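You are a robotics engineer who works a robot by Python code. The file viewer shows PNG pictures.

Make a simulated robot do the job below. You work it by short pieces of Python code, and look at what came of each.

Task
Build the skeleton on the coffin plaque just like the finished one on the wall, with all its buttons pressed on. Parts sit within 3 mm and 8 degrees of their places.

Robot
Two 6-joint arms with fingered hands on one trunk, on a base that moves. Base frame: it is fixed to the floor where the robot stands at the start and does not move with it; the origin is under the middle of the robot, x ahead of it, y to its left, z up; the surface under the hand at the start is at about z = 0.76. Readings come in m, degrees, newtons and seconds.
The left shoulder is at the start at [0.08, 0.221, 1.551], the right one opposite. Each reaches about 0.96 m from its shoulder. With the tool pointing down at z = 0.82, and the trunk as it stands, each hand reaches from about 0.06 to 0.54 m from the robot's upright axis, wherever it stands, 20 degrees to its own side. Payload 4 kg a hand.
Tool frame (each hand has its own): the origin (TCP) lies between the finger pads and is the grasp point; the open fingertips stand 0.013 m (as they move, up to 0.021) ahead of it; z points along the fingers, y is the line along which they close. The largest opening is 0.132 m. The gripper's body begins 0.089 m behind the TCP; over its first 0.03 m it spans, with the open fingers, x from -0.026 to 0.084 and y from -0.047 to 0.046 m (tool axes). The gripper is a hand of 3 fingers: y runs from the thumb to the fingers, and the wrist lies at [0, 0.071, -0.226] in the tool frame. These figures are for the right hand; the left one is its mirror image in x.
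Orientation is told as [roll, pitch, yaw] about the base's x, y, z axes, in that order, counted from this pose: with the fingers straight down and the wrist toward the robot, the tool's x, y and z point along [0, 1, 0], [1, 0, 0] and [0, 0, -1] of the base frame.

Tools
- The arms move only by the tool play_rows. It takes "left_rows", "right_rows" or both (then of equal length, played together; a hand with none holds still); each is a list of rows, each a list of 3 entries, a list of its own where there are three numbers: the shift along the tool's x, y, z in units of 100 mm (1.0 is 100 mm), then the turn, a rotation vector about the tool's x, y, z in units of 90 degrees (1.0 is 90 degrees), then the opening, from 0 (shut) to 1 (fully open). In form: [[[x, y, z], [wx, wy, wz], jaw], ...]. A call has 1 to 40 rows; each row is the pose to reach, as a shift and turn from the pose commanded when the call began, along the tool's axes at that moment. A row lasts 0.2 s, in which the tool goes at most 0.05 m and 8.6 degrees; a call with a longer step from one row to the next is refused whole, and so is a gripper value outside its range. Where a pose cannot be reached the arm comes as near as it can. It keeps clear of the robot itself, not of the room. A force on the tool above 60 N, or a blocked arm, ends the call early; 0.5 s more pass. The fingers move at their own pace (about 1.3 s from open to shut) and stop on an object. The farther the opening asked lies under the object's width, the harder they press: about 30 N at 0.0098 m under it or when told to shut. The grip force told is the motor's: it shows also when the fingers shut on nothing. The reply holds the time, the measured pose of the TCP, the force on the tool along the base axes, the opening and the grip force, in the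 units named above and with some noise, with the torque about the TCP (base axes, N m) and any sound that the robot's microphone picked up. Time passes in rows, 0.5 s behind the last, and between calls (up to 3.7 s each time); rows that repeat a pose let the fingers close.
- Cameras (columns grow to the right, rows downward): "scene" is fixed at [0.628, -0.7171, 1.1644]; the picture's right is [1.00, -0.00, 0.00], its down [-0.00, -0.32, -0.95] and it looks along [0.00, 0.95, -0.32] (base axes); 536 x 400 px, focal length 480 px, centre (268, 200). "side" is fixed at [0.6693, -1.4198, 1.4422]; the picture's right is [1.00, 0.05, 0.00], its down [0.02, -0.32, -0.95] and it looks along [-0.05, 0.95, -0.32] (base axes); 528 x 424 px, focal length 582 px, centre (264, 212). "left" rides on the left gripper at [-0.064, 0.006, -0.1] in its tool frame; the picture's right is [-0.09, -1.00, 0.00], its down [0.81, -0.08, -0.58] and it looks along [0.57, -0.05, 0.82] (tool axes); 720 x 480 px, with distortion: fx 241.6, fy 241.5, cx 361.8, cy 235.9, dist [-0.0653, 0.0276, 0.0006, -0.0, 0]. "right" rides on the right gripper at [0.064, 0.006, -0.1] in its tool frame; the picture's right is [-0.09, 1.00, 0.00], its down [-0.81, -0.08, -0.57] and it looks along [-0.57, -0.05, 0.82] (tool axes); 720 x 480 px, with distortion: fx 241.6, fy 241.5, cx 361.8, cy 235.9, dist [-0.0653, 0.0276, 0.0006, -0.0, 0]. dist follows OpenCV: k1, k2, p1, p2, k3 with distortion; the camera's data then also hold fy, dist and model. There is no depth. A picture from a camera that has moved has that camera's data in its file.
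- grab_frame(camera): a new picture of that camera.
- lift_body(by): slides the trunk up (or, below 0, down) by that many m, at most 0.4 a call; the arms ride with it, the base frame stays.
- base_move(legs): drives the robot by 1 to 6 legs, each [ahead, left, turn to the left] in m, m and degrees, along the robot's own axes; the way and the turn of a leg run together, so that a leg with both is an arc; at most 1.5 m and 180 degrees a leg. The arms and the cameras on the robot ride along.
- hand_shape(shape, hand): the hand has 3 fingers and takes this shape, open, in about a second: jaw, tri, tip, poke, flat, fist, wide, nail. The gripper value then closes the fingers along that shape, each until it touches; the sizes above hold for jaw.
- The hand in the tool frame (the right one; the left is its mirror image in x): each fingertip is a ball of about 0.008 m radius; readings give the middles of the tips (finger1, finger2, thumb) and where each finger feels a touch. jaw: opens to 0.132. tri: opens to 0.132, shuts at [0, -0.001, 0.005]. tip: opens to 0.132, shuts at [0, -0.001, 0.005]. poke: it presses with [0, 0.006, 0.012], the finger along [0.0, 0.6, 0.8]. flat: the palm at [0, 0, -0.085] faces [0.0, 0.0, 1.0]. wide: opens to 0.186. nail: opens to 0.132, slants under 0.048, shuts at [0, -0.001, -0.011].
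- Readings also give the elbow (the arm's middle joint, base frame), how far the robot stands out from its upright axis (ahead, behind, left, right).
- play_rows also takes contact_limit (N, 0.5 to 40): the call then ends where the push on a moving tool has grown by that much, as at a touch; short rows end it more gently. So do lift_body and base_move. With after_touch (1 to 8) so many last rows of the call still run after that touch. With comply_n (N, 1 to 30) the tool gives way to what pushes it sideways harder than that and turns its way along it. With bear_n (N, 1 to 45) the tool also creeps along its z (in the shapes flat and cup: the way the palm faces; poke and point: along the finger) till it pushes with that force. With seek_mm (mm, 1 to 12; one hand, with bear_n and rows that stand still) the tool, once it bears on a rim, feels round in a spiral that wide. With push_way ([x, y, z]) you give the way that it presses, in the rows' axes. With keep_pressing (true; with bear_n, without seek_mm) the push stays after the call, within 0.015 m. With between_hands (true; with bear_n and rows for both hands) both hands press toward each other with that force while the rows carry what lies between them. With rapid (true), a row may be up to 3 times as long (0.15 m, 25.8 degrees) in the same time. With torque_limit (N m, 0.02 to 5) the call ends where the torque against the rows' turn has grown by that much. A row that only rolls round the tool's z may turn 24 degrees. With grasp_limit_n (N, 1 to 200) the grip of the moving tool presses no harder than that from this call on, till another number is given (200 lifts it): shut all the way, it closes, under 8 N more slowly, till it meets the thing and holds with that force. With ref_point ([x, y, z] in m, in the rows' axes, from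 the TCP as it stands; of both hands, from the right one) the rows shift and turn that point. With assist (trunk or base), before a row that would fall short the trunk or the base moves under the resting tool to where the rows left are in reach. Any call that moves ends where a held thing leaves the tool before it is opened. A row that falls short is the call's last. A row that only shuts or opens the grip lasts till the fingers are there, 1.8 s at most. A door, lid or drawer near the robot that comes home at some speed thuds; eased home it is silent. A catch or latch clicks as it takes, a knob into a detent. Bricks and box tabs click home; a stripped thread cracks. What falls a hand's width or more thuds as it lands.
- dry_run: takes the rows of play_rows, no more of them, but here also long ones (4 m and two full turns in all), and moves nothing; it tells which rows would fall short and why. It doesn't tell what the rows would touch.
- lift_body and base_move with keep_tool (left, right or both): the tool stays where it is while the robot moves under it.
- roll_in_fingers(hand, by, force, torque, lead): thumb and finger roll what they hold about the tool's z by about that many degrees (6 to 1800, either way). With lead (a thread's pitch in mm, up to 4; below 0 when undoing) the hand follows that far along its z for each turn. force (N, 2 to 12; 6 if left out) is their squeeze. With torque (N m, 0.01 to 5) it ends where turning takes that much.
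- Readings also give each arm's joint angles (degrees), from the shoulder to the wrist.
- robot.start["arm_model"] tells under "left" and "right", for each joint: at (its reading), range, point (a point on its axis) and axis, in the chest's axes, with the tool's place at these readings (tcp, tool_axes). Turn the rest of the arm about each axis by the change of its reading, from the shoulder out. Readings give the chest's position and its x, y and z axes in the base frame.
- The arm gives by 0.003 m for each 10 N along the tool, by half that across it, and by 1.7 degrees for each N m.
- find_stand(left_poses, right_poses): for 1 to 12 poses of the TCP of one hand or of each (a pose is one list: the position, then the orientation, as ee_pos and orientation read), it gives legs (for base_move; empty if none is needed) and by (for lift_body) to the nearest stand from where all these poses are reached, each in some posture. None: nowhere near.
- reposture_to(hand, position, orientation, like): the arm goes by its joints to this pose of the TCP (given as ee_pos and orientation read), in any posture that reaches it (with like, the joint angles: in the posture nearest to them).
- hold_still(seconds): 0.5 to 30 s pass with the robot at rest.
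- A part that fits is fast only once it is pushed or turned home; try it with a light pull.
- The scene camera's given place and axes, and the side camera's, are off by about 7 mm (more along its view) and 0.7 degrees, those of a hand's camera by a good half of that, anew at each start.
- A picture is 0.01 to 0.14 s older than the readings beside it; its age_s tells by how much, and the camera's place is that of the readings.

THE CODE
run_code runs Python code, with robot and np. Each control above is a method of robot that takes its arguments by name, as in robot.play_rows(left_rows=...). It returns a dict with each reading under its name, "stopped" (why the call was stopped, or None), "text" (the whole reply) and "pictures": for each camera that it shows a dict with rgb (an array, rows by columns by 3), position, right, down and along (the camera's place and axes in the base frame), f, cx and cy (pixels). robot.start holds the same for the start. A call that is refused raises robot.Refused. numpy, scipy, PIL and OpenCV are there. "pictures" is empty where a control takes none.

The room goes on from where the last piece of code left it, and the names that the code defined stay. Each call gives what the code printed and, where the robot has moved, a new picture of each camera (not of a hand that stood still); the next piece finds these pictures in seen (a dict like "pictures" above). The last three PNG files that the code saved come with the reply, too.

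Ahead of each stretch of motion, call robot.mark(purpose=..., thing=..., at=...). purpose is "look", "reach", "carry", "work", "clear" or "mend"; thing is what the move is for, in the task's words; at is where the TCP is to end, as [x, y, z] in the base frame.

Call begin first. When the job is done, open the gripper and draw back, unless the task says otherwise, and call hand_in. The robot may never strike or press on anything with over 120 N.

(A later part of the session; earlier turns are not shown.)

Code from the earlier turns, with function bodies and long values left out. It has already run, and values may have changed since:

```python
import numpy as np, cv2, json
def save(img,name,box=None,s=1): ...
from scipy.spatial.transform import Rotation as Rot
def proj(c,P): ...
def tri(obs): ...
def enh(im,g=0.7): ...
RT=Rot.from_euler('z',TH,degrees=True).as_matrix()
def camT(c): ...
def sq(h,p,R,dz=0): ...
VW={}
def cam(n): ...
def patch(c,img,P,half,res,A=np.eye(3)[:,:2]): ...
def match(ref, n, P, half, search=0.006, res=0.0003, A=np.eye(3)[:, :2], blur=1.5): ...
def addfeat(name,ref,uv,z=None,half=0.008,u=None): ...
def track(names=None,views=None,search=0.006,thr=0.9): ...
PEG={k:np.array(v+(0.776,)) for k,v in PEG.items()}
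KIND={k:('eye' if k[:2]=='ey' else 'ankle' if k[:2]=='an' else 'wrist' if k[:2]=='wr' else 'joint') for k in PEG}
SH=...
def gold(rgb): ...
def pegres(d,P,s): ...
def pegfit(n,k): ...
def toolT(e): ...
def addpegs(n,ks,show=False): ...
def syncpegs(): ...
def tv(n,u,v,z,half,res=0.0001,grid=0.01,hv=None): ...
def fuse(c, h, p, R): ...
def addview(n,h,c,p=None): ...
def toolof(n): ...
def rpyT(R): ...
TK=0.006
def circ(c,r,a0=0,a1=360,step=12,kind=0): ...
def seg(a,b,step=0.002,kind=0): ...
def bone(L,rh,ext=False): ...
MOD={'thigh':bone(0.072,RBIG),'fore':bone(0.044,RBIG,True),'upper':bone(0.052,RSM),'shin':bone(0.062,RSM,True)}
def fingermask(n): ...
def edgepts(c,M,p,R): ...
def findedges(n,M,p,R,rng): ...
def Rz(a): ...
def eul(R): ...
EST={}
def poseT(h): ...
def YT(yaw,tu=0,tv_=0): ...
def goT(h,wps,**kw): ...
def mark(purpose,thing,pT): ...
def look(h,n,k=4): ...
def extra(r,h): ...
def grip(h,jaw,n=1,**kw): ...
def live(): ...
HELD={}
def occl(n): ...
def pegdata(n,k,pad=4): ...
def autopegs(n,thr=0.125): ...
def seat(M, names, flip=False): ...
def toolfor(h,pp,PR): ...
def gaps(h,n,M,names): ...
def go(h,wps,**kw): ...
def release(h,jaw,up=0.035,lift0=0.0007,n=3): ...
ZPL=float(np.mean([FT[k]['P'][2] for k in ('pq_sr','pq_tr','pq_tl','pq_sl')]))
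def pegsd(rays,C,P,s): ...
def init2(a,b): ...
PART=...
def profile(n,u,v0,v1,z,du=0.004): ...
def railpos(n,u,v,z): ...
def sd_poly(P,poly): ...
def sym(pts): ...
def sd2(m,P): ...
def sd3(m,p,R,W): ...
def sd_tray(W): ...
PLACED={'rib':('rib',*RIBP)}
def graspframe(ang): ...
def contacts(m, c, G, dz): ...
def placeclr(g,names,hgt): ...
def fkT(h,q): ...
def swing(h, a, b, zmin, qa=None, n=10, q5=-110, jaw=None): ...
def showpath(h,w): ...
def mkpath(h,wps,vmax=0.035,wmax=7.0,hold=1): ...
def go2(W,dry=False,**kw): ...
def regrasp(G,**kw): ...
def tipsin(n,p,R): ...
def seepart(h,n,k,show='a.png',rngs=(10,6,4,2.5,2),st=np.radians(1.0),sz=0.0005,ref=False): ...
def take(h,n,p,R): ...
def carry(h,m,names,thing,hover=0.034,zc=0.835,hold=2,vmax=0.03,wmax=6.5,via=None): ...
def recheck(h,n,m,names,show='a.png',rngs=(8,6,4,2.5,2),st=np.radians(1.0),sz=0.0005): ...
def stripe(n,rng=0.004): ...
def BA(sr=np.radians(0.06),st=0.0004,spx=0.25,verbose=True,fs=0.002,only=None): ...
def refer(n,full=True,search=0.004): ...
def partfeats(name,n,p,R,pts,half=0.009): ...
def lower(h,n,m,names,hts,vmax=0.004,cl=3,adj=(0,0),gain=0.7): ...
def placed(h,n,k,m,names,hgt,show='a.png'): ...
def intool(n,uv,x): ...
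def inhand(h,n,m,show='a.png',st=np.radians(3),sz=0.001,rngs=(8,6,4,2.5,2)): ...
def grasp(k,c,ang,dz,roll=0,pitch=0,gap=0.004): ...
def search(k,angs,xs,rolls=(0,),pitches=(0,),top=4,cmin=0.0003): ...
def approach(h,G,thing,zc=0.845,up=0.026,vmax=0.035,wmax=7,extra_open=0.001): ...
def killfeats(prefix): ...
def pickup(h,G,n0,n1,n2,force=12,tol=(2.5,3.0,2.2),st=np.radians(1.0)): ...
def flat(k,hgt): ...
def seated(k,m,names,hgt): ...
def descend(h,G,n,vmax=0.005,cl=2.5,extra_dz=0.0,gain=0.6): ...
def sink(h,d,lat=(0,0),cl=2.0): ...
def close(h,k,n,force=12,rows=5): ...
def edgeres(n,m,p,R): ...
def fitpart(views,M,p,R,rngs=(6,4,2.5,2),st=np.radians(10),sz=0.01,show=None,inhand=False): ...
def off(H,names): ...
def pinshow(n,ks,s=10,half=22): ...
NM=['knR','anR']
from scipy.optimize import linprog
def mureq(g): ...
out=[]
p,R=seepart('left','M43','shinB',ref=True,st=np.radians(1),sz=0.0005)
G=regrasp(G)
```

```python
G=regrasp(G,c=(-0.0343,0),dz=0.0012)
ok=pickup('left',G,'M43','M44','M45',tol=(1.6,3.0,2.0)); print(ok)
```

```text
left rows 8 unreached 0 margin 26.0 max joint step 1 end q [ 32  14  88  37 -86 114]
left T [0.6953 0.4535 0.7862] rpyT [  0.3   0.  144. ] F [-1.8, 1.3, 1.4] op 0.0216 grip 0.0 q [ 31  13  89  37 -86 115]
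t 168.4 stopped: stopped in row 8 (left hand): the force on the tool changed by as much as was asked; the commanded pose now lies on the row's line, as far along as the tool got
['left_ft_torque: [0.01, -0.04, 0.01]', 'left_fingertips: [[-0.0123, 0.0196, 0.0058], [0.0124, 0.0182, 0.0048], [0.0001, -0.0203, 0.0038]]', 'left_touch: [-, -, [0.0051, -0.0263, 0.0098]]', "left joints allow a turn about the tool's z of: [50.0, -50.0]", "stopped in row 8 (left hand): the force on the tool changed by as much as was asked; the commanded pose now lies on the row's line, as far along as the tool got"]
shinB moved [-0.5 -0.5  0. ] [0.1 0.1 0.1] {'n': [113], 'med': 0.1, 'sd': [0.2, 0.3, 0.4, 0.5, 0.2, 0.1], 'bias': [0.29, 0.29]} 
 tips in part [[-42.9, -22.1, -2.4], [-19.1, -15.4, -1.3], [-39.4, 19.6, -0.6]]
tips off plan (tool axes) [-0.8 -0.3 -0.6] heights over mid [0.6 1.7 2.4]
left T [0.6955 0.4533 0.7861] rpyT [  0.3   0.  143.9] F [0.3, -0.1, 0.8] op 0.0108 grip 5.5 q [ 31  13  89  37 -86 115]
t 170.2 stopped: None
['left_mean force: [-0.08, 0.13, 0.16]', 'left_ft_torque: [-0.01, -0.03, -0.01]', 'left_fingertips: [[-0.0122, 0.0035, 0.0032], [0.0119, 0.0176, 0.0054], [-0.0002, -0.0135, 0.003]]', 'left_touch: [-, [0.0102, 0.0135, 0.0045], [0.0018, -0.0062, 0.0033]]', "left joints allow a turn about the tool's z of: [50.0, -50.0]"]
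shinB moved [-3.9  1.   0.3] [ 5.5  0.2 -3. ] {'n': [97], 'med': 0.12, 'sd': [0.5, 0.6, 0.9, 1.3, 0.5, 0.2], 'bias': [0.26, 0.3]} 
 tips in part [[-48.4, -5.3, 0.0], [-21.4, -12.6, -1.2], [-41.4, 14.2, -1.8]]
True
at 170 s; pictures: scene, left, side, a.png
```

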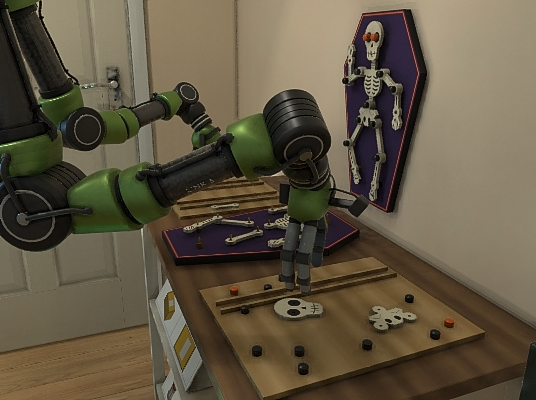

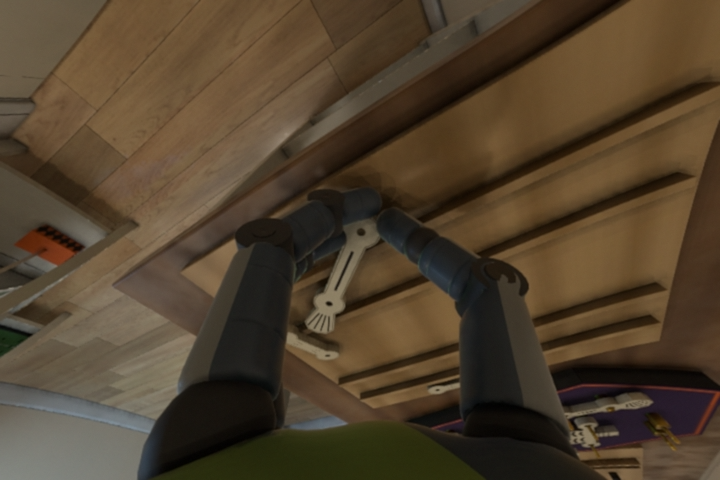

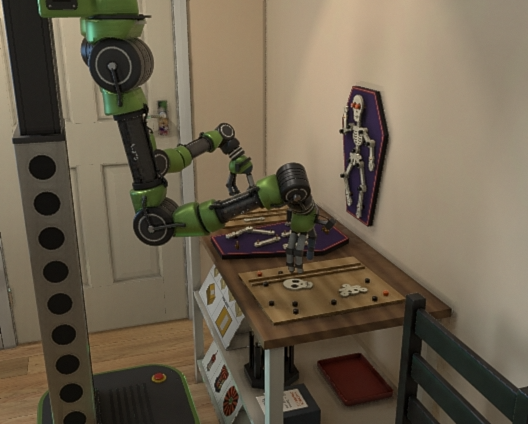

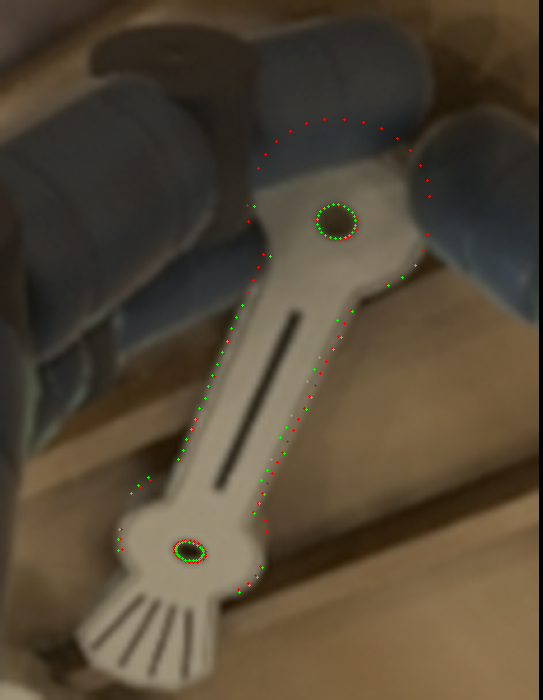

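```python
p0,R0_=EST['left']; mark('carry','shin',np.array([0.612,-0.029,0.80]))
r=goT('left',[(p0+[0,0,0.012],R0_,0.0)],vmax=0.005,hold=2,grasp_limit_n=12); extra(r,'left')
inhand('left','M46','shin',st=np.radians(5),sz=0.002)
```

```text
left rows 7 unreached 0 margin 27.9 max joint step 1 end q [ 31  14  90  37 -87 116]
left T [0.6943 0.4526 0.7983] rpyT [  0.2   0.  143.9] F [0.1, -0.2, -0.3] op 0.0116 grip 5.7 q [ 31  13  91  37 -87 116]
t 171.8 stopped: None
['left_mean force: [-0.12, 0.12, -0.35]', 'left_ft_torque: [-0.02, 0.01, -0.03]', 'left_fingertips: [[-0.0118, 0.0037, 0.0028], [0.0119, 0.0176, 0.0054], [-0.0007, -0.0143, 0.0031]]', 'left_touch: [-, [0.0102, 0.0114, 0.0055], [0.0024, -0.0069, 0.0038]]', "left joints allow a turn about the tool's z of: [50.0, -50.0]"]
in hand moved [-1.  -0.5  0.3] [-1.6  3.1 -0.2] {'n': [90], 'med': 0.06, 'sd': [1.2, 0.1, 1.4, 1.7, 0.8, 0.2], 'bias': [0.34, 0.23]}
 tips in part [[-46.9, -5.6, -2.0], [-20.2, -12.8, -2.4], [-40.9, 14.6, -3.5]]
at 172 s; pictures: scene, left, side, a.png
```

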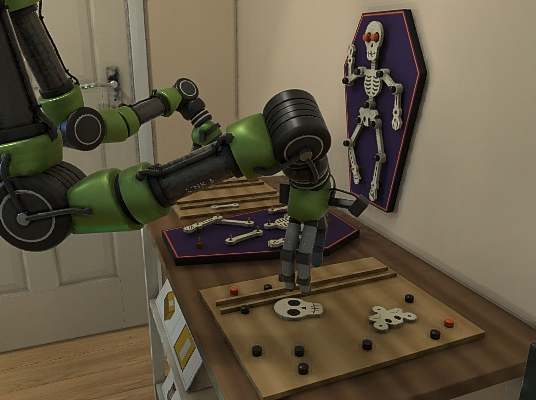

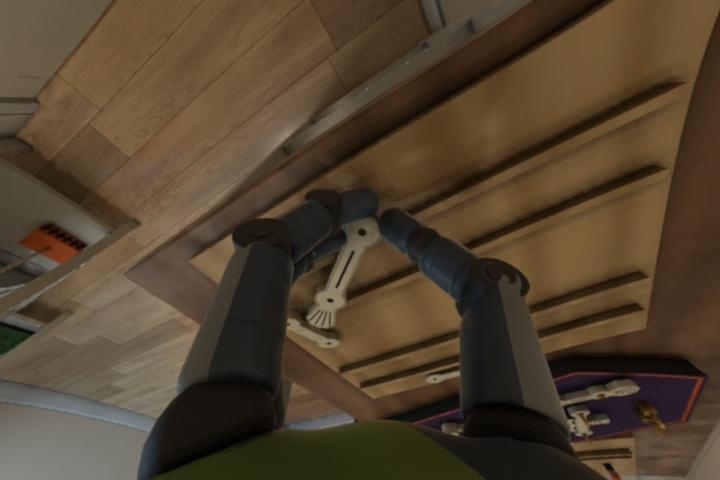

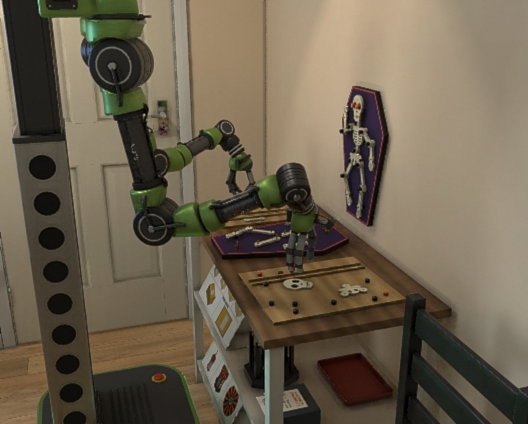

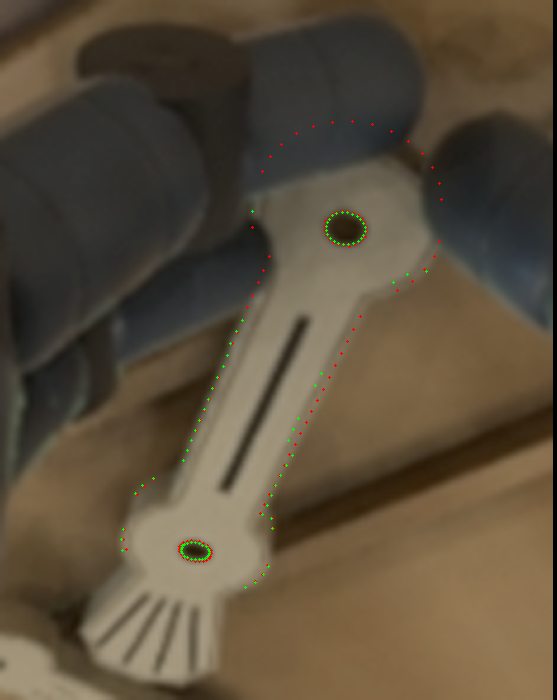

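```python
del PART['shinB']
xy,PR=seat(MOD['shin'],NM); PRt=PR@Rot.from_euler('y',1.0,degrees=True).as_matrix()
hp,hR=toolfor('left',np.r_[xy,ZPL+0.033+TK],PRt); p0,R0_=EST['left']; print(np.round(hp,4),np.round(rpyT(hR),1),sq('left',hp,RT@hR))
d=hp-p0; d[2]=0; d/=np.linalg.norm(d)
r=goT('left',[(np.r_[(p0+0.02*d)[:2],0.835],R0_,None),(np.r_[(hp-0.025*d)[:2],0.84],hR,None),(hp,hR,None)],vmax=0.028,wmax=5,hold=2); extra(r,'left')
H=recheck('left','M47','shin',NM,st=np.radians(4),sz=0.002); print(off(H,NM))
look('right','V16'); save(enh(VW['V16']['c']['rgb'],0.8),'b.png')
```

```text
[ 0.6151 -0.0307  0.8185] [ 1.3 -4.8 96.9] [-32, 10, 99, 28, -87, 133] m28
left rows 23 unreached 0 margin 21.2 max joint step 4 end q [-32  10  99  28 -87 133]
left T [ 0.6164 -0.0317  0.8186] rpyT [ 1.3 -4.7 97.1] F [0.0, 0.0, -0.3] op 0.0121 grip 5.6 q [-32  10 100  28 -87 133]
t 176.7 stopped: None
['left_mean force: [0.01, 0.25, -0.13]', 'left_ft_torque: [0.0, 0.02, 0.02]', 'left_fingertips: [[-0.0118, 0.0037, 0.0028], [0.0119, 0.0176, 0.0054], [-0.0007, -0.0143, 0.0031]]', 'left_touch: [-, [0.0102, 0.0122, 0.0036], [0.0023, -0.0072, 0.0037]]', "left joints allow a turn about the tool's z of: [50.0, -30.0]"]
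  M47 ; 10 line pts rms 0.09 e [ 0.01  0.01 -0.03] [-0.2 -0.3  0.2]
in hand moved [-0.1 -0.7 -0.6] [-1.5 -0.4  0.5] {'n': [95], 'med': 0.06, 'sd': [1.2, 0.1, 1.3, 1.6, 0.7, 0.2], 'bias': [0.39, 0.3]}
part [ -1.4   0.7 172.1] hole bottoms minus pegs (mm): [[0.8, -0.1, 33.1], [1.0, -0.7, 32.3]]
[[ 0.82910768 -0.1055637 ]
 [ 0.95243623 -0.74620452]]
at 177 s; pictures: scene, left, side, a.png, b.png
```

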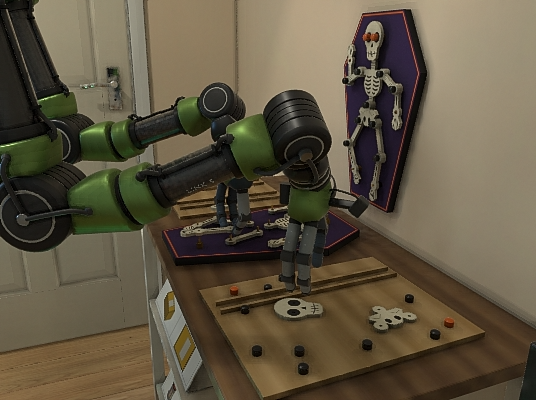

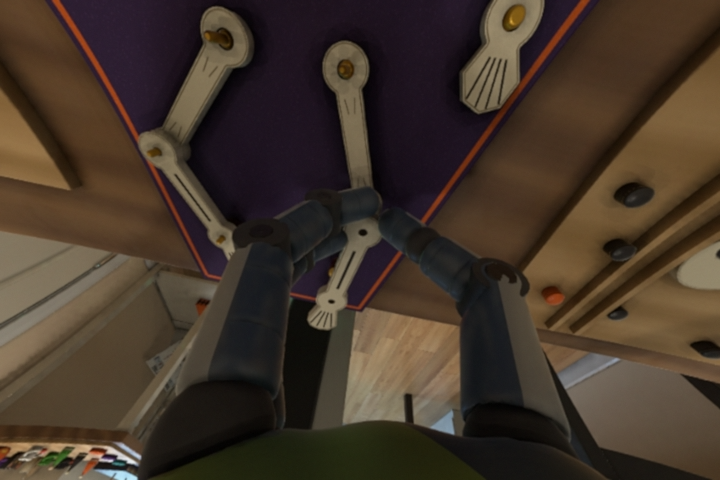

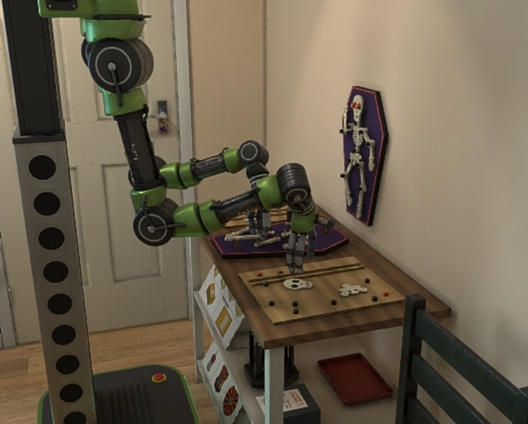

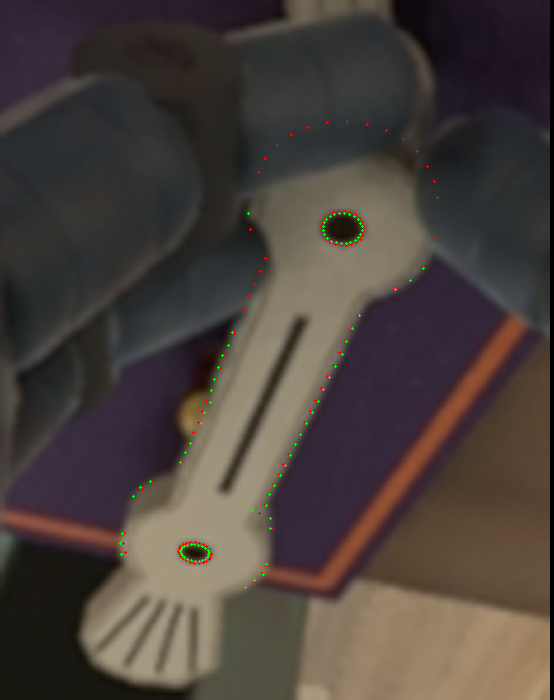

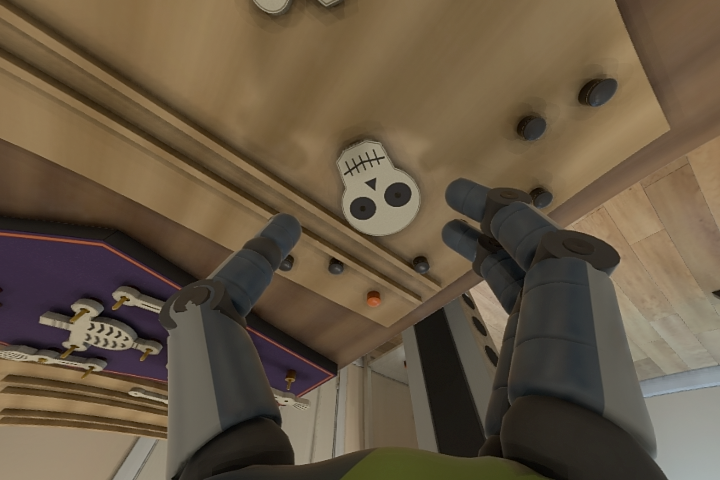

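```python
refer('V16',full=False)
def overlay(n,items,box,s,name,pegs=()):
    c=cam(n); x0,y0,x1,y1=box; im=cv2.resize(enh(c['rgb'][y0:y1,x0:x1],0.7),None,fx=s,fy=s,interpolation=cv2.INTER_CUBIC)
    for m,p,R in items:
        E=MOD[m]['E']; 
        for z,col in ((0,(255,0,0)),):
            for a in proj(c,p+np.c_[E[:,:2],np.full(len(E),z)]@R.T): cv2.circle(im,tuple(np.round((a-[x0,y0]+0.5)*s-0.5).astype(int)),1,col,-1)
    for k in pegs:
        for a in proj(c,np.array([PEG[k]+[0,0,z] for z in (0.0117,0.017,SH[KIND[k]][5])])): cv2.circle(im,tuple(np.round((a-[x0,y0]+0.5)*s-0.5).astype(int)),2,(0,255,255),-1)
    save(im,name)
tp,tR=toolof('M47'); pp,PP=tp+tR@HELD['left'][0],tR@HELD['left'][1]
overlay('V16',[('shin',pp,PP)],(255,360,325,420),14,'b.png',['anR'])
print(np.round(MOD['shin']['E'][:,:2]*1e3,1).tolist())
```

```text
V16 7 pts rms 0.18 worst tr_a 0.4; 3 line pts rms 0.07 e [-0.01  0.03  0.  ] [-0.3  0.1 -0.1]
[[-28.6, 0.0], [-28.7, 0.6], [-29.0, 1.2], [-29.3, 1.7], [-29.8, 2.0], [-30.4, 2.3], [-31.0, 2.4], [-31.6, 2.3], [-32.2, 2.0], [-32.7, 1.7], [-33.0, 1.2], [-33.3, 0.6], [-33.3, 0.0], [-33.3, -0.6], [-33.0, -1.2], [-32.7, -1.7], [-32.2, -2.0], [-31.6, -2.3], [-31.0, -2.4], [-30.4, -2.3], [-29.8, -2.0], [-29.3, -1.7], [-29.0, -1.2], [-28.7, -0.6], [33.3, 0.0], [33.3, 0.6], [33.0, 1.2], [32.7, 1.7], [32.2, 2.0], [31.6, 2.3], [31.0, 2.4], [30.4, 2.3], [29.8, 2.0], [29.3, 1.7], [29.0, 1.2], [28.7, 0.6], [28.6, 0.0], [28.7, -0.6], [29.0, -1.2], [29.3, -1.7], [29.8, -2.0], [30.4, -2.3], [31.0, -2.4], [31.6, -2.3], [32.2, -2.0], [32.7, -1.7], [33.0, -1.2], [33.3, -0.6], [-25.0, 8.6], [-26.9, 9.7], [-29.0, 10.3], [-31.2, 10.5], [-33.4, 10.2], [-35.4, 9.5], [-37.3, 8.4], [-38.9, 6.9], [-40.2, 5.1], [-41.0, 3.1], [-41.5, 0.9], [-41.4, -1.3], [-40.9, -3.4], [-40.0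, -5.4], [-38.7, -7.2], [-37.0, -8.6], [-35.1, -9.7], [-33.0, -10.3], [-30.8, -10.5], [-28.6, -10.2], [-26.6, -9.5], [-19.5, -6.0], [-17.3, -6.0], [-15.2, -6.0], [-13.0, -6.0], [-10.8, -6.0], [-8.7, -6.0], [-6.5, -6.0], [-4.3, -6.0], [-2.2, -6.0], [0.0, -6.0], [2.2, -6.0], [4.3, -6.0], [6.5, -6.0], [8.7, -6.0], [10.8, -6.0], [13.0, -6.0], [15.2, -6.0], [17.3, -6.0], [19.5, -6.0], [19.5, 6.0], [17.3, 6.0], [15.2, 6.0], [13.0, 6.0], [10.8, 6.0], [8.7, 6.0], [6.5, 6.0], [4.3, 6.0], [2.2, 6.0], [0.0, 6.0], [-2.2, 6.0], [-4.3, 6.0], [-6.5, 6.0], [-8.7, 6.0], [-10.8, 6.0], [-13.0, 6.0], [-15.2, 6.0], [-17.3, 6.0], [-19.5, 6.0], [36.3, 9.1], [34.2, 10.0], [32.1, 10.4], [29.9, 10.4], [27.8, 10.0], [25.8, 9.1], [25.4, -8.9], [27.4, -9.9], [29.5, -10.4], [31.7, -10.5], [33.9, -10.1], [35.9, -9.3]]
at 177 s; pictures: b.png
```

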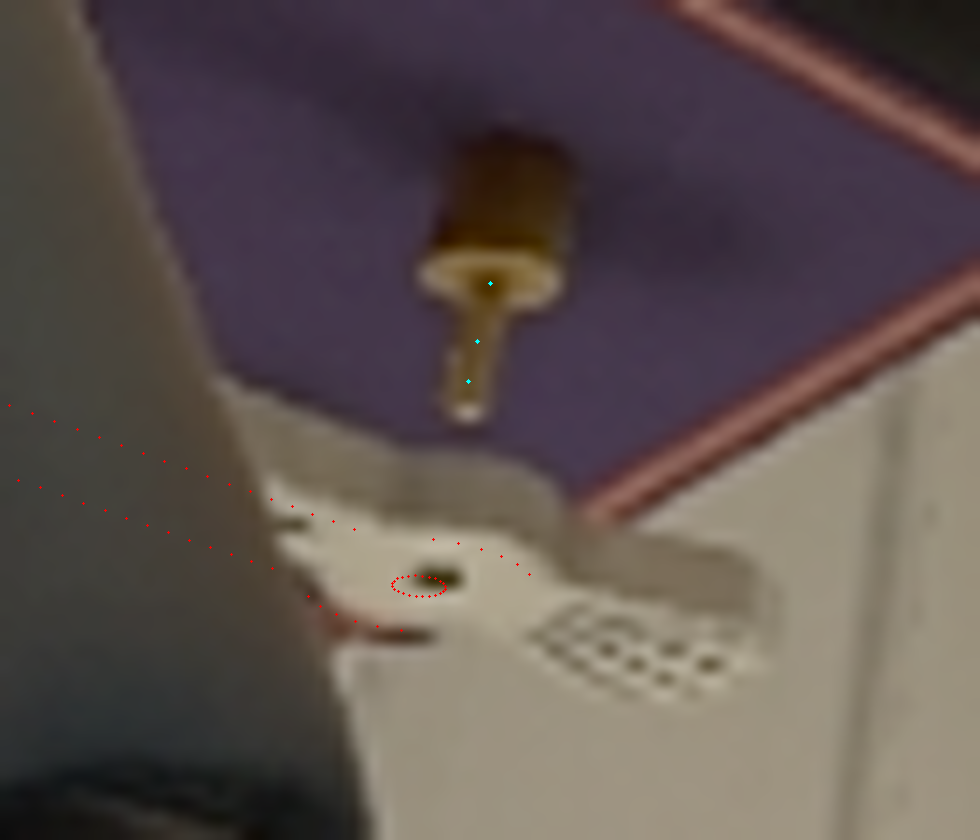

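```python
SH['ankle'][5]=0.0235
A=pp+PP@MOD['shin']['holes'][1]
uvR=np.array([255+437.5/14-0.5,360+578.5/14-0.5]); uvL=proj(cam('M47'),A)
out=tri([(cam('V16'),uvR),(cam('M47'),uvL)]); print(out, A)
```

```text
(array([ 0.54761137, -0.02026854,  0.815148  ]), [array([-0. , -0.1]), array([-0. ,  0.2])]) [ 0.54917756 -0.02029037  0.81622972]
at 177 s; pictures: none, as the robot has not moved
```

```python
A1=out[0]; K=pp+PP@MOD['shin']['holes'][0]; C=cam('M47')['position']; dk=(K-C)/np.linalg.norm(K-C)
ts=np.linspace(-0.006,0.006,121); t=ts[np.argmin([abs(np.linalg.norm(K+a*dk-A1)-0.062) for a in ts])]; K1=K+t*dk; print(np.round((K1-K)*1e3,1))
ex=(A1-K1)/np.linalg.norm(A1-K1); ey=np.cross(PP[:,2],ex); ey/=np.linalg.norm(ey); P1=np.c_[ex,ey,np.cross(ex,ey)]; p1=(A1+K1)/2
HELD['left']=(tR.T@(p1-tp),tR.T@P1); H=gaps('left','M47',MOD['shin'],NM)
print('tips in part',np.round(tipsin('M47',p1,P1),1).tolist())
def lower2(h,n,m,names,hts,tilt=np.eye(3),vmax=0.003,cl=3,adj=(0,0),gain=0.7):
    M=MOD[m]; xy,PR=seat(M,names); EST[h]=toolof(n); tp,tR_=EST[h]; now=(tp+tR_@HELD[h][0])[:2]
    PR=PR@tilt; xy=xy+(PR@[0,0,TK])[:2]; aim=now+gain*(xy+adj-now)
    w=[toolfor(h,np.r_[aim,ZPL+z+TK],PR)+(None,) for z in hts]
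    r=goT(h,w,vmax=vmax,wmax=1.5,contact_limit=cl,hold=1); extra(r,h); return r
TILT=Rot.from_euler('xy',[-1,1.0],degrees=True).as_matrix()
r=lower2('left','M47','shin',NM,[0.027,0.0185],tilt=TILT,cl=2.5,gain=0.8)
H=recheck('left','M48','shin',NM,st=np.radians(2),sz=0.0005); print(off(H,NM))
```

```text
[-1.6 -0.2 -2.3]
part [ -1.4  -0.4 171.9] hole bottoms minus pegs (mm): [[-0.9, -0.2, 30.8], [-0.7, -0.7, 31.3]]
tips in part [[-48.2, -6.3, 0.2], [-21.7, -13.7, -1.1], [-42.2, 13.9, -0.9]]
left rows 7 unreached 0 margin 28.6 max joint step 1 end q [-31   9  98  28 -84 131]
left T [ 0.617  -0.0318  0.8073] rpyT [-0.1 -4.1 96.9] F [-1.0, 1.5, -0.6] op 0.0121 grip 5.4 q [-32   9  99  27 -84 132]
t 178.4 stopped: None
['left_ft_torque: [-0.01, 0.02, 0.0]', 'left_fingertips: [[-0.0118, 0.0037, 0.0028], [0.0119, 0.0176, 0.0054], [-0.0007, -0.0143, 0.0031]]', 'left_touch: [-, [0.0098, 0.0117, 0.004], [0.0016, -0.0068, 0.0032]]', "left joints allow a turn about the tool's z of: [50.0, -40.0]"]
  M48 ; 10 line pts rms 0.07 e [0.01 0.   0.01] [-0.  -0.3  0.2]
in hand moved [ 0.5  0.2 -0.1] [-0.7 -0.4 -0.1] {'n': [95], 'med': 0.08, 'sd': [0.4, 0.1, 0.5, 1.3, 0.3, 0.1], 'bias': [0.34, 0.44]}
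part [ -2.    0.6 171.5] hole bottoms minus pegs (mm): [[-1.0, -0.7, 20.0], [-0.7, -0.7, 19.4]]
[[-0.98301921 -0.66714824]
 [-0.72591643 -0.69745585]]
at 178 s; pictures: scene, left, side, a.png
```

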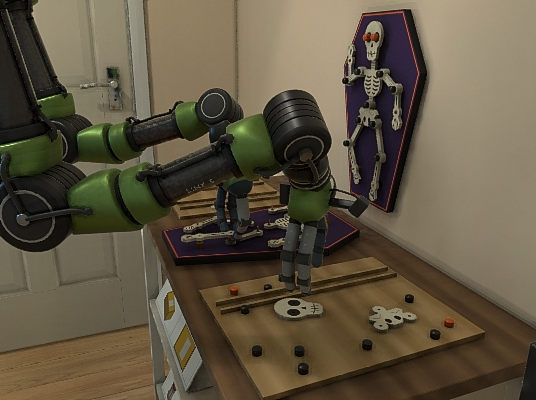

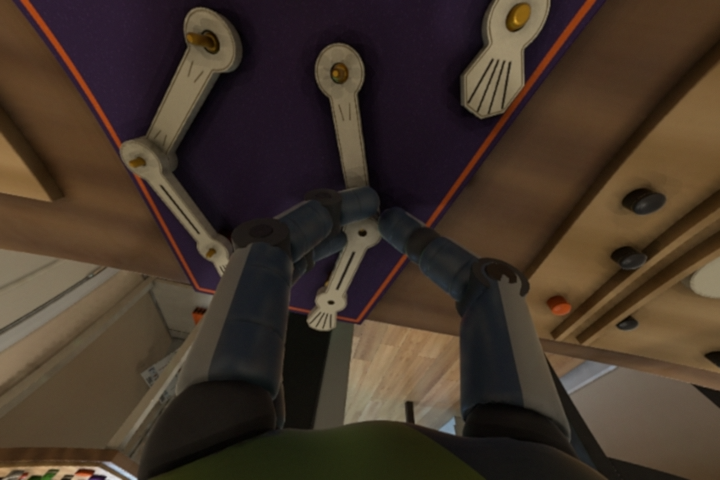

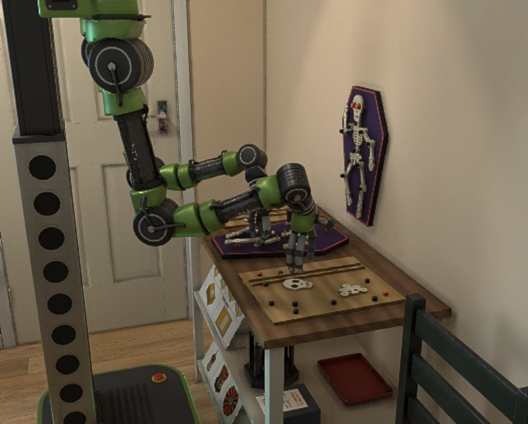

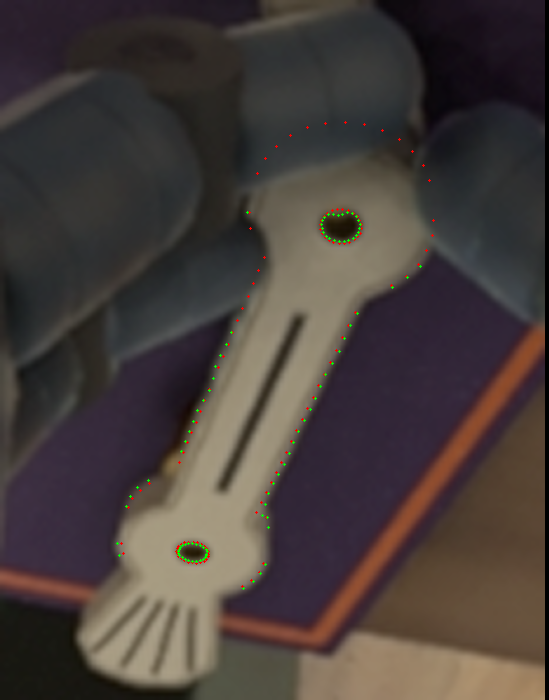

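```python
r=lower2('left','M48','shin',NM,[0.0145],tilt=Rot.from_euler('xy',[-1,2.0],degrees=True).as_matrix(),vmax=0.002,cl=2.0,gain=0.5)
H=recheck('left','M49','shin',NM,st=np.radians(2),sz=0.0005); print(off(H,NM))
look('right','V17'); VW['V17']['e']=VW['V16']['e'].copy(); VW['V17']['c'].update({k:VW['V16']['c'][k] for k in ('position','right','down','along')}); VW['V17']['out']=True
tp,tR=toolof('M49'); pp,PP=tp+tR@HELD['left'][0],tR@HELD['left'][1]
overlay('V17',[('shin',pp,PP)],(255,355,325,415),12,'b.png',['anR'])
```

```text
left rows 6 unreached 0 margin 30.9 max joint step 1 end q [-31   8  99  28 -82 130]
left T [ 0.6163 -0.0323  0.8028] rpyT [-1.  -3.  96.8] F [-1.0, 1.2, 1.0] op 0.012 grip 5.2 q [-32   8  99  28 -82 130]
t 179.8 stopped: None
['left_ft_torque: [0.02, 0.01, -0.03]', 'left_fingertips: [[-0.0118, 0.0037, 0.0028], [0.0119, 0.0176, 0.0054], [0.0002, -0.013, 0.0023]]', 'left_touch: [[-0.0045, 0.004, 0.0031], [0.0101, 0.0127, 0.0039], [0.0021, -0.0072, 0.0039]]', "left joints allow a turn about the tool's z of: [50.0, -40.0]"]
  M49 ; 12 line pts rms 0.08 e [-0.01 -0.04 -0.04] [-0.6 -0.1 -0. ]
in hand moved [ 0.5  0.7 -0.2] [ 0.9 -2.  -0.2] {'n': [96], 'med': 0.11, 'sd': [0.4, 0.1, 0.5, 1.4, 0.3, 0.1], 'bias': [-0.04, 0.52]}
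part [ -0.2  -0.1 171.3] hole bottoms minus pegs (mm): [[-1.4, -0.6, 14.6], [-1.1, -0.4, 14.7]]
[[-1.35829799 -0.62602749]
 [-1.07746243 -0.39852845]]
at 180 s; pictures: scene, left, side, a.png, b.png
```

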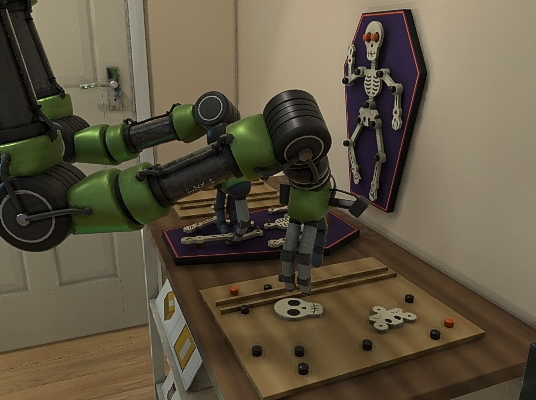

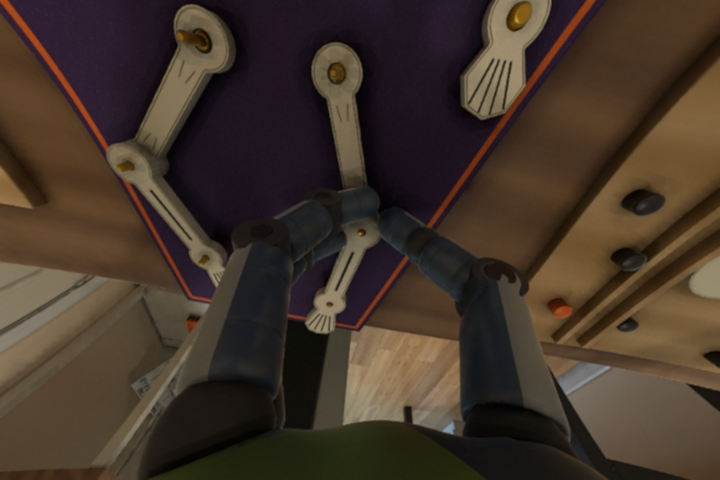

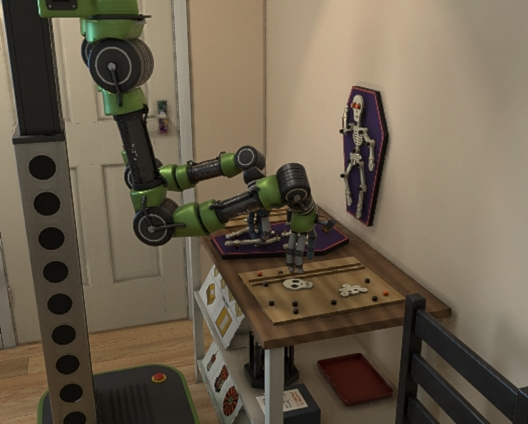

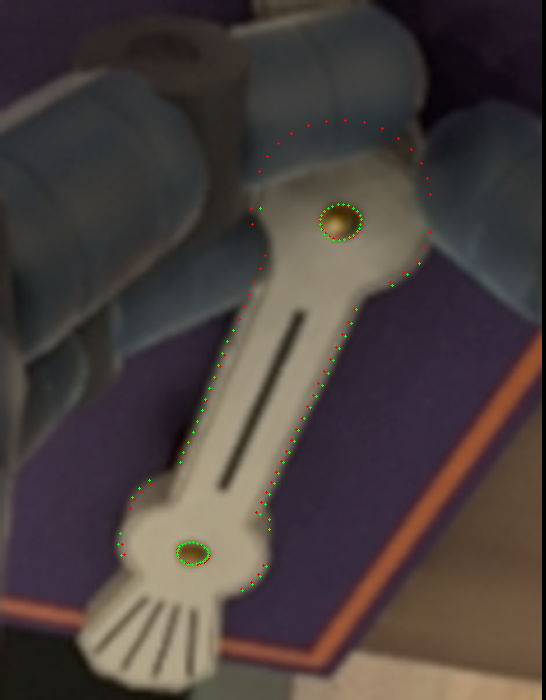

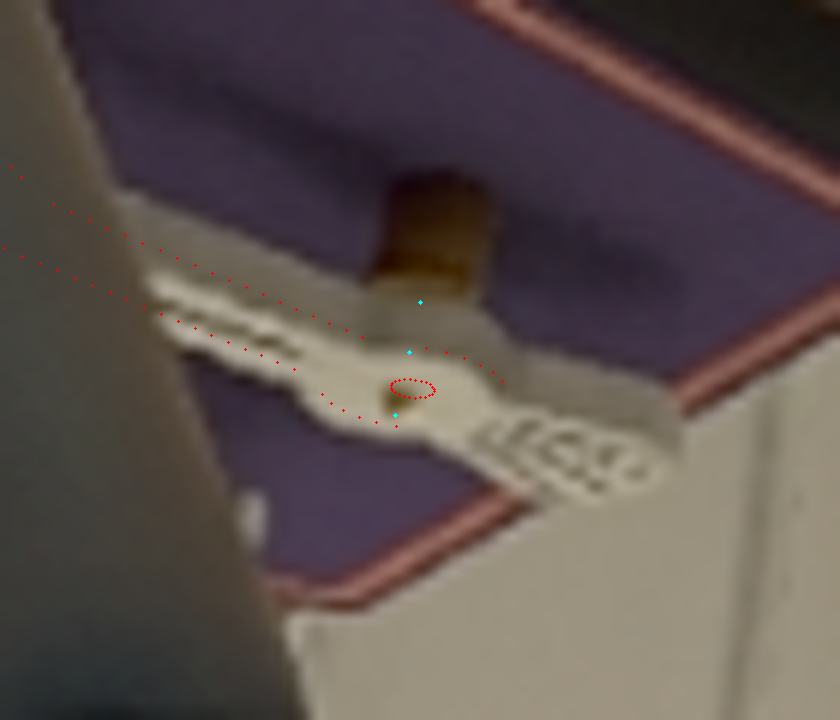

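```python
p0,R0_=EST['left']
r=goT('left',[(p0+[0.0004,0.0003,-0.0035],R0_,None)],vmax=0.002,contact_limit=1.8,hold=1); extra(r,'left')
mark('clear','shin',EST['left'][0]+np.array([0,0,0.04]))
release('left',0.2,0.04,lift0=0.001,n=3)
placed('left','M50','shinR','shin',NM,0.0114)
look('right','V18'); VW['V18']['e']=VW['V16']['e'].copy(); VW['V18']['c'].update({k:VW['V16']['c'][k] for k in ('position','right','down','along')}); VW['V18']['out']=True
seated('shinR','shin',NM,0.0114)
overlay('V18',[PLACED['shinR']],(255,355,325,415),12,'b.png',['anR'])
```

```text
left rows 5 unreached 0 margin 32.7 max joint step 1 end q [-31   8  98  28 -82 130]
left T [ 0.6173 -0.0338  0.8006] rpyT [-1.  -3.  96.8] F [-0.9, 0.5, 0.2] op 0.0104 grip 7.7 q [-32   8  99  28 -82 130]
t 181.2 stopped: stopped in row 5 (left hand): the force on the tool changed by as much as was asked; the commanded pose now lies on the row's line, as far along as the tool got
['left_ft_torque: [-0.01, 0.02, -0.03]', 'left_fingertips: [[-0.012, 0.0018, 0.0026], [0.0119, 0.0176, 0.0054], [0.0002, -0.013, 0.0023]]', 'left_touch: [-, [0.0095, 0.0131, 0.0045], [0.0023, -0.0057, 0.0044]]', "left joints allow a turn about the tool's z of: [50.0, -40.0]", "stopped in row 5 (left hand): the force on the tool changed by as much as was asked; the commanded pose now lies on the row's line, as far along as the tool got"]
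left T [ 0.617  -0.032   0.8407] rpyT [-1.1 -2.9 96.9] F [-0.4, -0.6, -1.4] op 0.0261 grip 0.0 q [-32   9 104  28 -88 133]
t 183.1 stopped: None
['left_ft_torque: [-0.01, -0.04, 0.0]', 'left_fingertips: [[-0.0119, 0.0206, 0.0048], [0.0124, 0.0212, 0.0055], [-0.0002, -0.0235, 0.0049]]', "left joints allow a turn about the tool's z of: [50.0, -30.0]"]
  M50 ; 10 line pts rms 0.07 e [0.   0.   0.01] [ 0.2  0.2 -0.1]
shinR [ -0.   -0.4 171.3] {'n': [99], 'med': 0.08, 'sd': [1.1, 0.1, 1.8, 1.5, 1.1, 0.2], 'bias': [0.04, 0.25]} 
 holes minus pegs [[-0.6, -0.2, 11.2], [-0.3, -0.0, 11.7]]
at 183 s; pictures: scene, left, side, a.png, b.png
```

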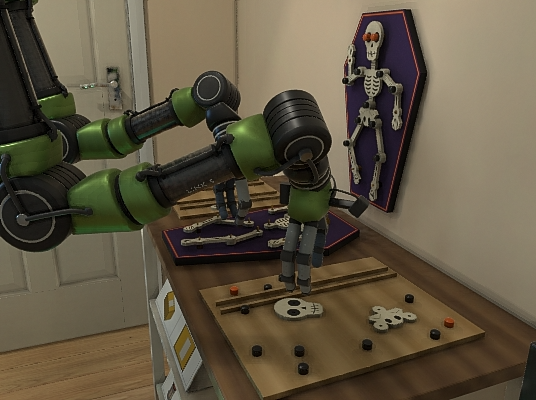

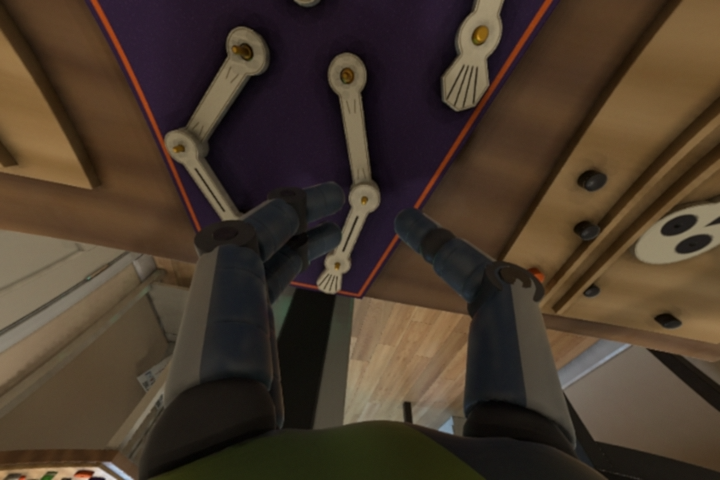

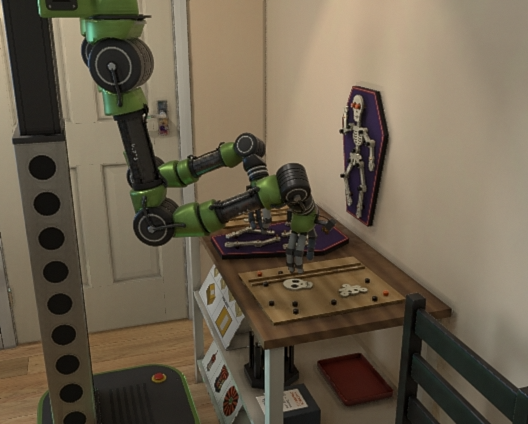

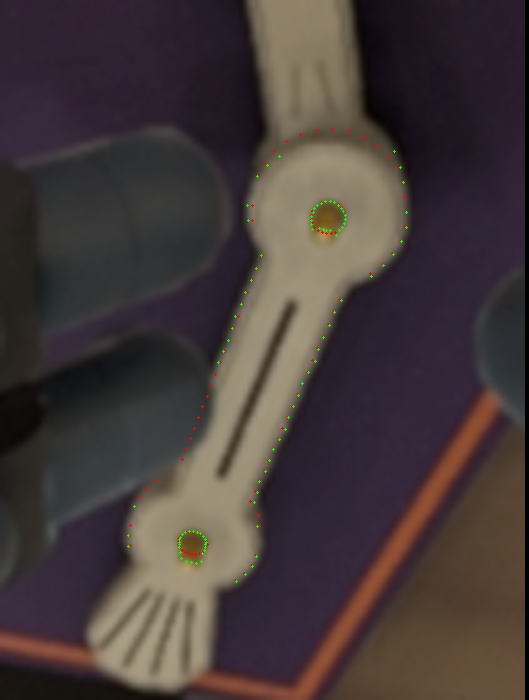

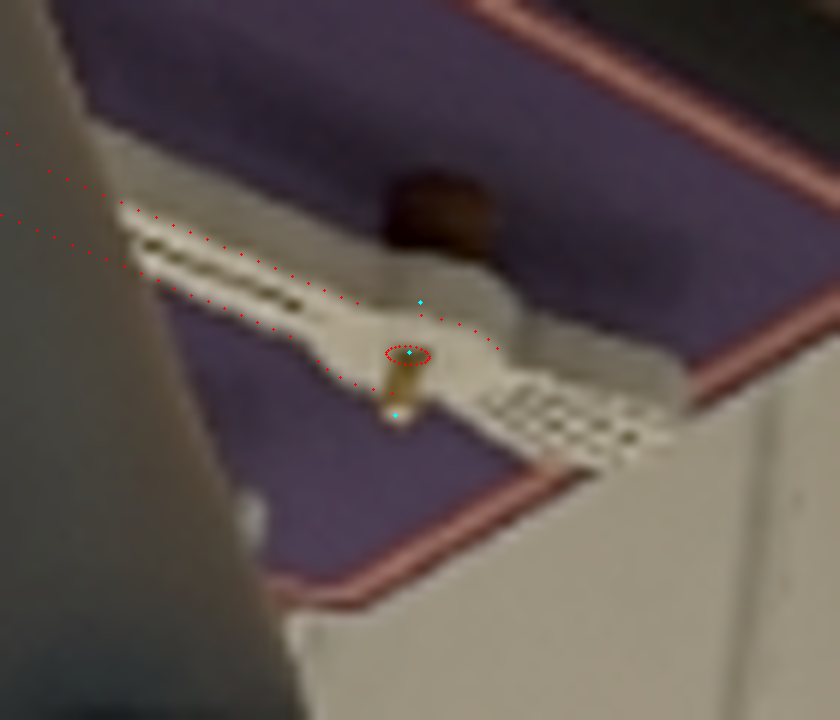

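```python
m,p,R=PART['upB']; p1,R1,info=fitpart(['M36','M43','M35'],MOD[m],p,R,st=np.radians(1),sz=0.001); print(np.round(p1,4),eul(R1),info)
save(np.hstack([tv('M43',0.595,0.385,0.777,0.04,res=0.00012,grid=0.005),tv('M22',0.595,0.385,0.777,0.04,res=0.00012,grid=0.005)]),'b.png')
out=[]
for ang in range(55,121,5):
    for x in list(range(-14,34,1)):
        g=grasp('upB',(x*1e-3,0),ang,0.0015,gap=0.003)
        if g is None or g['clr'].min()<-0.0005: continue
        out.append((mureq(g),ang,x,np.round(g['clr']*1e3,1),np.round(g['y']*1e3,1),np.round(g['tips'][:,0,:2]*1e3).tolist()))
out.sort(key=lambda a:a[0])
for o in out[:25]: print(o)
```

```text
[0.59   0.3735 0.7812] [  0.1 -10.   93.2] {'n': [92, 108, 87], 'med': 0.09, 'sd': [0.1, 0.1, 0.1, 0.7, 0.1, 0.2], 'bias': [0.11, 0.15]}
(np.float64(0.08), 70, 28, array([-0.2,  6.9,  0.6]), array([ 15.7,  12.1, -15.7]), [[21.0, 17.0], [43.0, 5.0], [22.0, -17.0]])
(np.float64(0.12), 65, 29, array([ 1.5,  5.4, -0. ]), array([ 15.9,  10.5, -15.9]), [[24.0, 17.0], [43.0, 2.0], [21.0, -17.0]])
(np.float64(0.16), 70, 29, array([0.6, 6. , 1.3]), array([ 16. ,  10.4, -16. ]), [[22.0, 17.0], [43.0, 4.0], [23.0, -17.0]])
(np.float64(0.16), 75, 29, array([-0.3,  6.9,  2.8]), array([ 16. ,  10.4, -16. ]), [[21.0, 17.0], [43.0, 5.0], [24.0, -17.0]])
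(np.float64(0.24), 65, 30, array([2.4, 4.8, 0.6]), array([ 16.2,   8.6, -16.2]), [[25.0, 17.0], [43.0, 0.0], [22.0, -17.0]])
(np.float64(0.24), 70, 30, array([1.3, 5.3, 2.1]), array([ 16.2,   8.4, -16.2]), [[24.0, 17.0], [43.0, 2.0], [24.0, -17.0]])
(np.float64(0.24), 75, 30, array([0.3, 6.1, 3.7]), array([ 16.2,   8. , -16.2]), [[22.0, 17.0], [43.0, 3.0], [25.0, -17.0]])
(np.float64(0.32), 60, 31, array([ 4.3,  4. , -0.1]), array([ 16.3,   6.7, -16.3]), [[27.0, 17.0], [43.0, -3.0], [21.0, -17.0]])
(np.float64(0.32), 65, 31, array([3.2, 4.3, 1.3]), array([ 16.3,   6.3, -16.3]), [[26.0, 17.0], [43.0, -2.0], [23.0, -17.0]])
(np.float64(0.36), 70, 31, array([2.1, 4.7, 2.9]), array([ 16.2,   5.6, -16.2]), [[25.0, 17.0], [43.0, -1.0], [25.0, -17.0]])
(np.float64(0.36), 75, 31, array([1.1, 5.4, 4.5]), array([ 16.3,   5.1, -16.3]), [[23.0, 17.0], [43.0, 0.0], [26.0, -17.0]])
(np.float64(0.4), 75, 6, array([1.4, 1. , 0.2]), array([  6.4,  17.2, -17.2]), [[-3.0, 13.0], [23.0, 17.0], [3.0, -13.0]])
(np.float64(0.4), 80, 31, array([0.1, 6.3, 5.1]), array([ 16.3,   4.7, -16.3]), [[22.0, 17.0], [43.0, 1.0], [28.0, -17.0]])
(np.float64(0.44), 60, 32, array([5.1, 3.8, 0.5]), array([ 16.3,   3.5, -16.3]), [[28.0, 17.0], [42.0, -6.0], [22.0, -17.0]])
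(np.float64(0.44), 70, 8, array([-0.1,  4.2, -0.4]), array([  4.9,  18.3, -18.3]), [[-0.0, 13.0], [27.0, 17.0], [3.0, -13.0]])
(np.float64(0.44), 105, 20, array([0.2, 3.5, 3.6]), array([ 17.3,  15.5, -17.3]), [[4.0, 13.0], [28.0, 17.0], [25.0, -17.0]])
(np.float64(0.48), 70, 7, array([0.7, 3.4, 0.4]), array([  4.9,  18.3, -18.3]), [[-1.0, 13.0], [26.0, 17.0], [2.0, -13.0]])
(np.float64(0.48), 75, 5, array([1.2, 0.2, 0.5]), array([  6.5,  17.1, -17.1]), [[-4.0, 13.0], [22.0, 17.0], [2.0, -13.0]])
(np.float64(0.48), 105, 19, array([1.1, 2.7, 2.7]), array([ 17.2,  15.4, -17.2]), [[3.0, 13.0], [27.0, 17.0], [24.0, -17.0]])
(np.float64(0.48), 110, 19, array([1.9, 0.7, 4.2]), array([ 18.4,  14.4, -18.4]), [[1.0, 13.0], [25.0, 17.0], [25.0, -17.0]])
(np.float64(0.48), 110, 20, array([1.6, 1.5, 5.1]), array([ 18.4,  14.4, -18.4]), [[2.0, 13.0], [26.0, 17.0], [26.0, -17.0]])
(np.float64(0.48), 110, 21, array([0.7, 2.2, 5.4]), array([ 18.3,  14.1, -18.3]), [[3.0, 13.0], [27.0, 17.0], [27.0, -17.0]])
(np.float64(0.52), 70, 6, array([1.5, 2.5, 0.4]), array([  4.9,  18.3, -18.3]), [[-2.0, 13.0], [25.0, 17.0], [1.0, -13.0]])
(np.float64(0.52), 75, 4, array([ 1. , -0.4,  0.3]), array([  6.7,  16.9, -16.9]), [[-5.0, 13.0], [21.0, 17.0], [1.0, -13.0]])
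(np.float64(0.52), 100, 19, array([-0.1,  4.6,  1.4]), array([ 16.1,  16.3, -16.3]), [[5.0, 13.0], [28.0, 17.0], [22.0, -17.0]])
at 183 s; pictures: b.png
```

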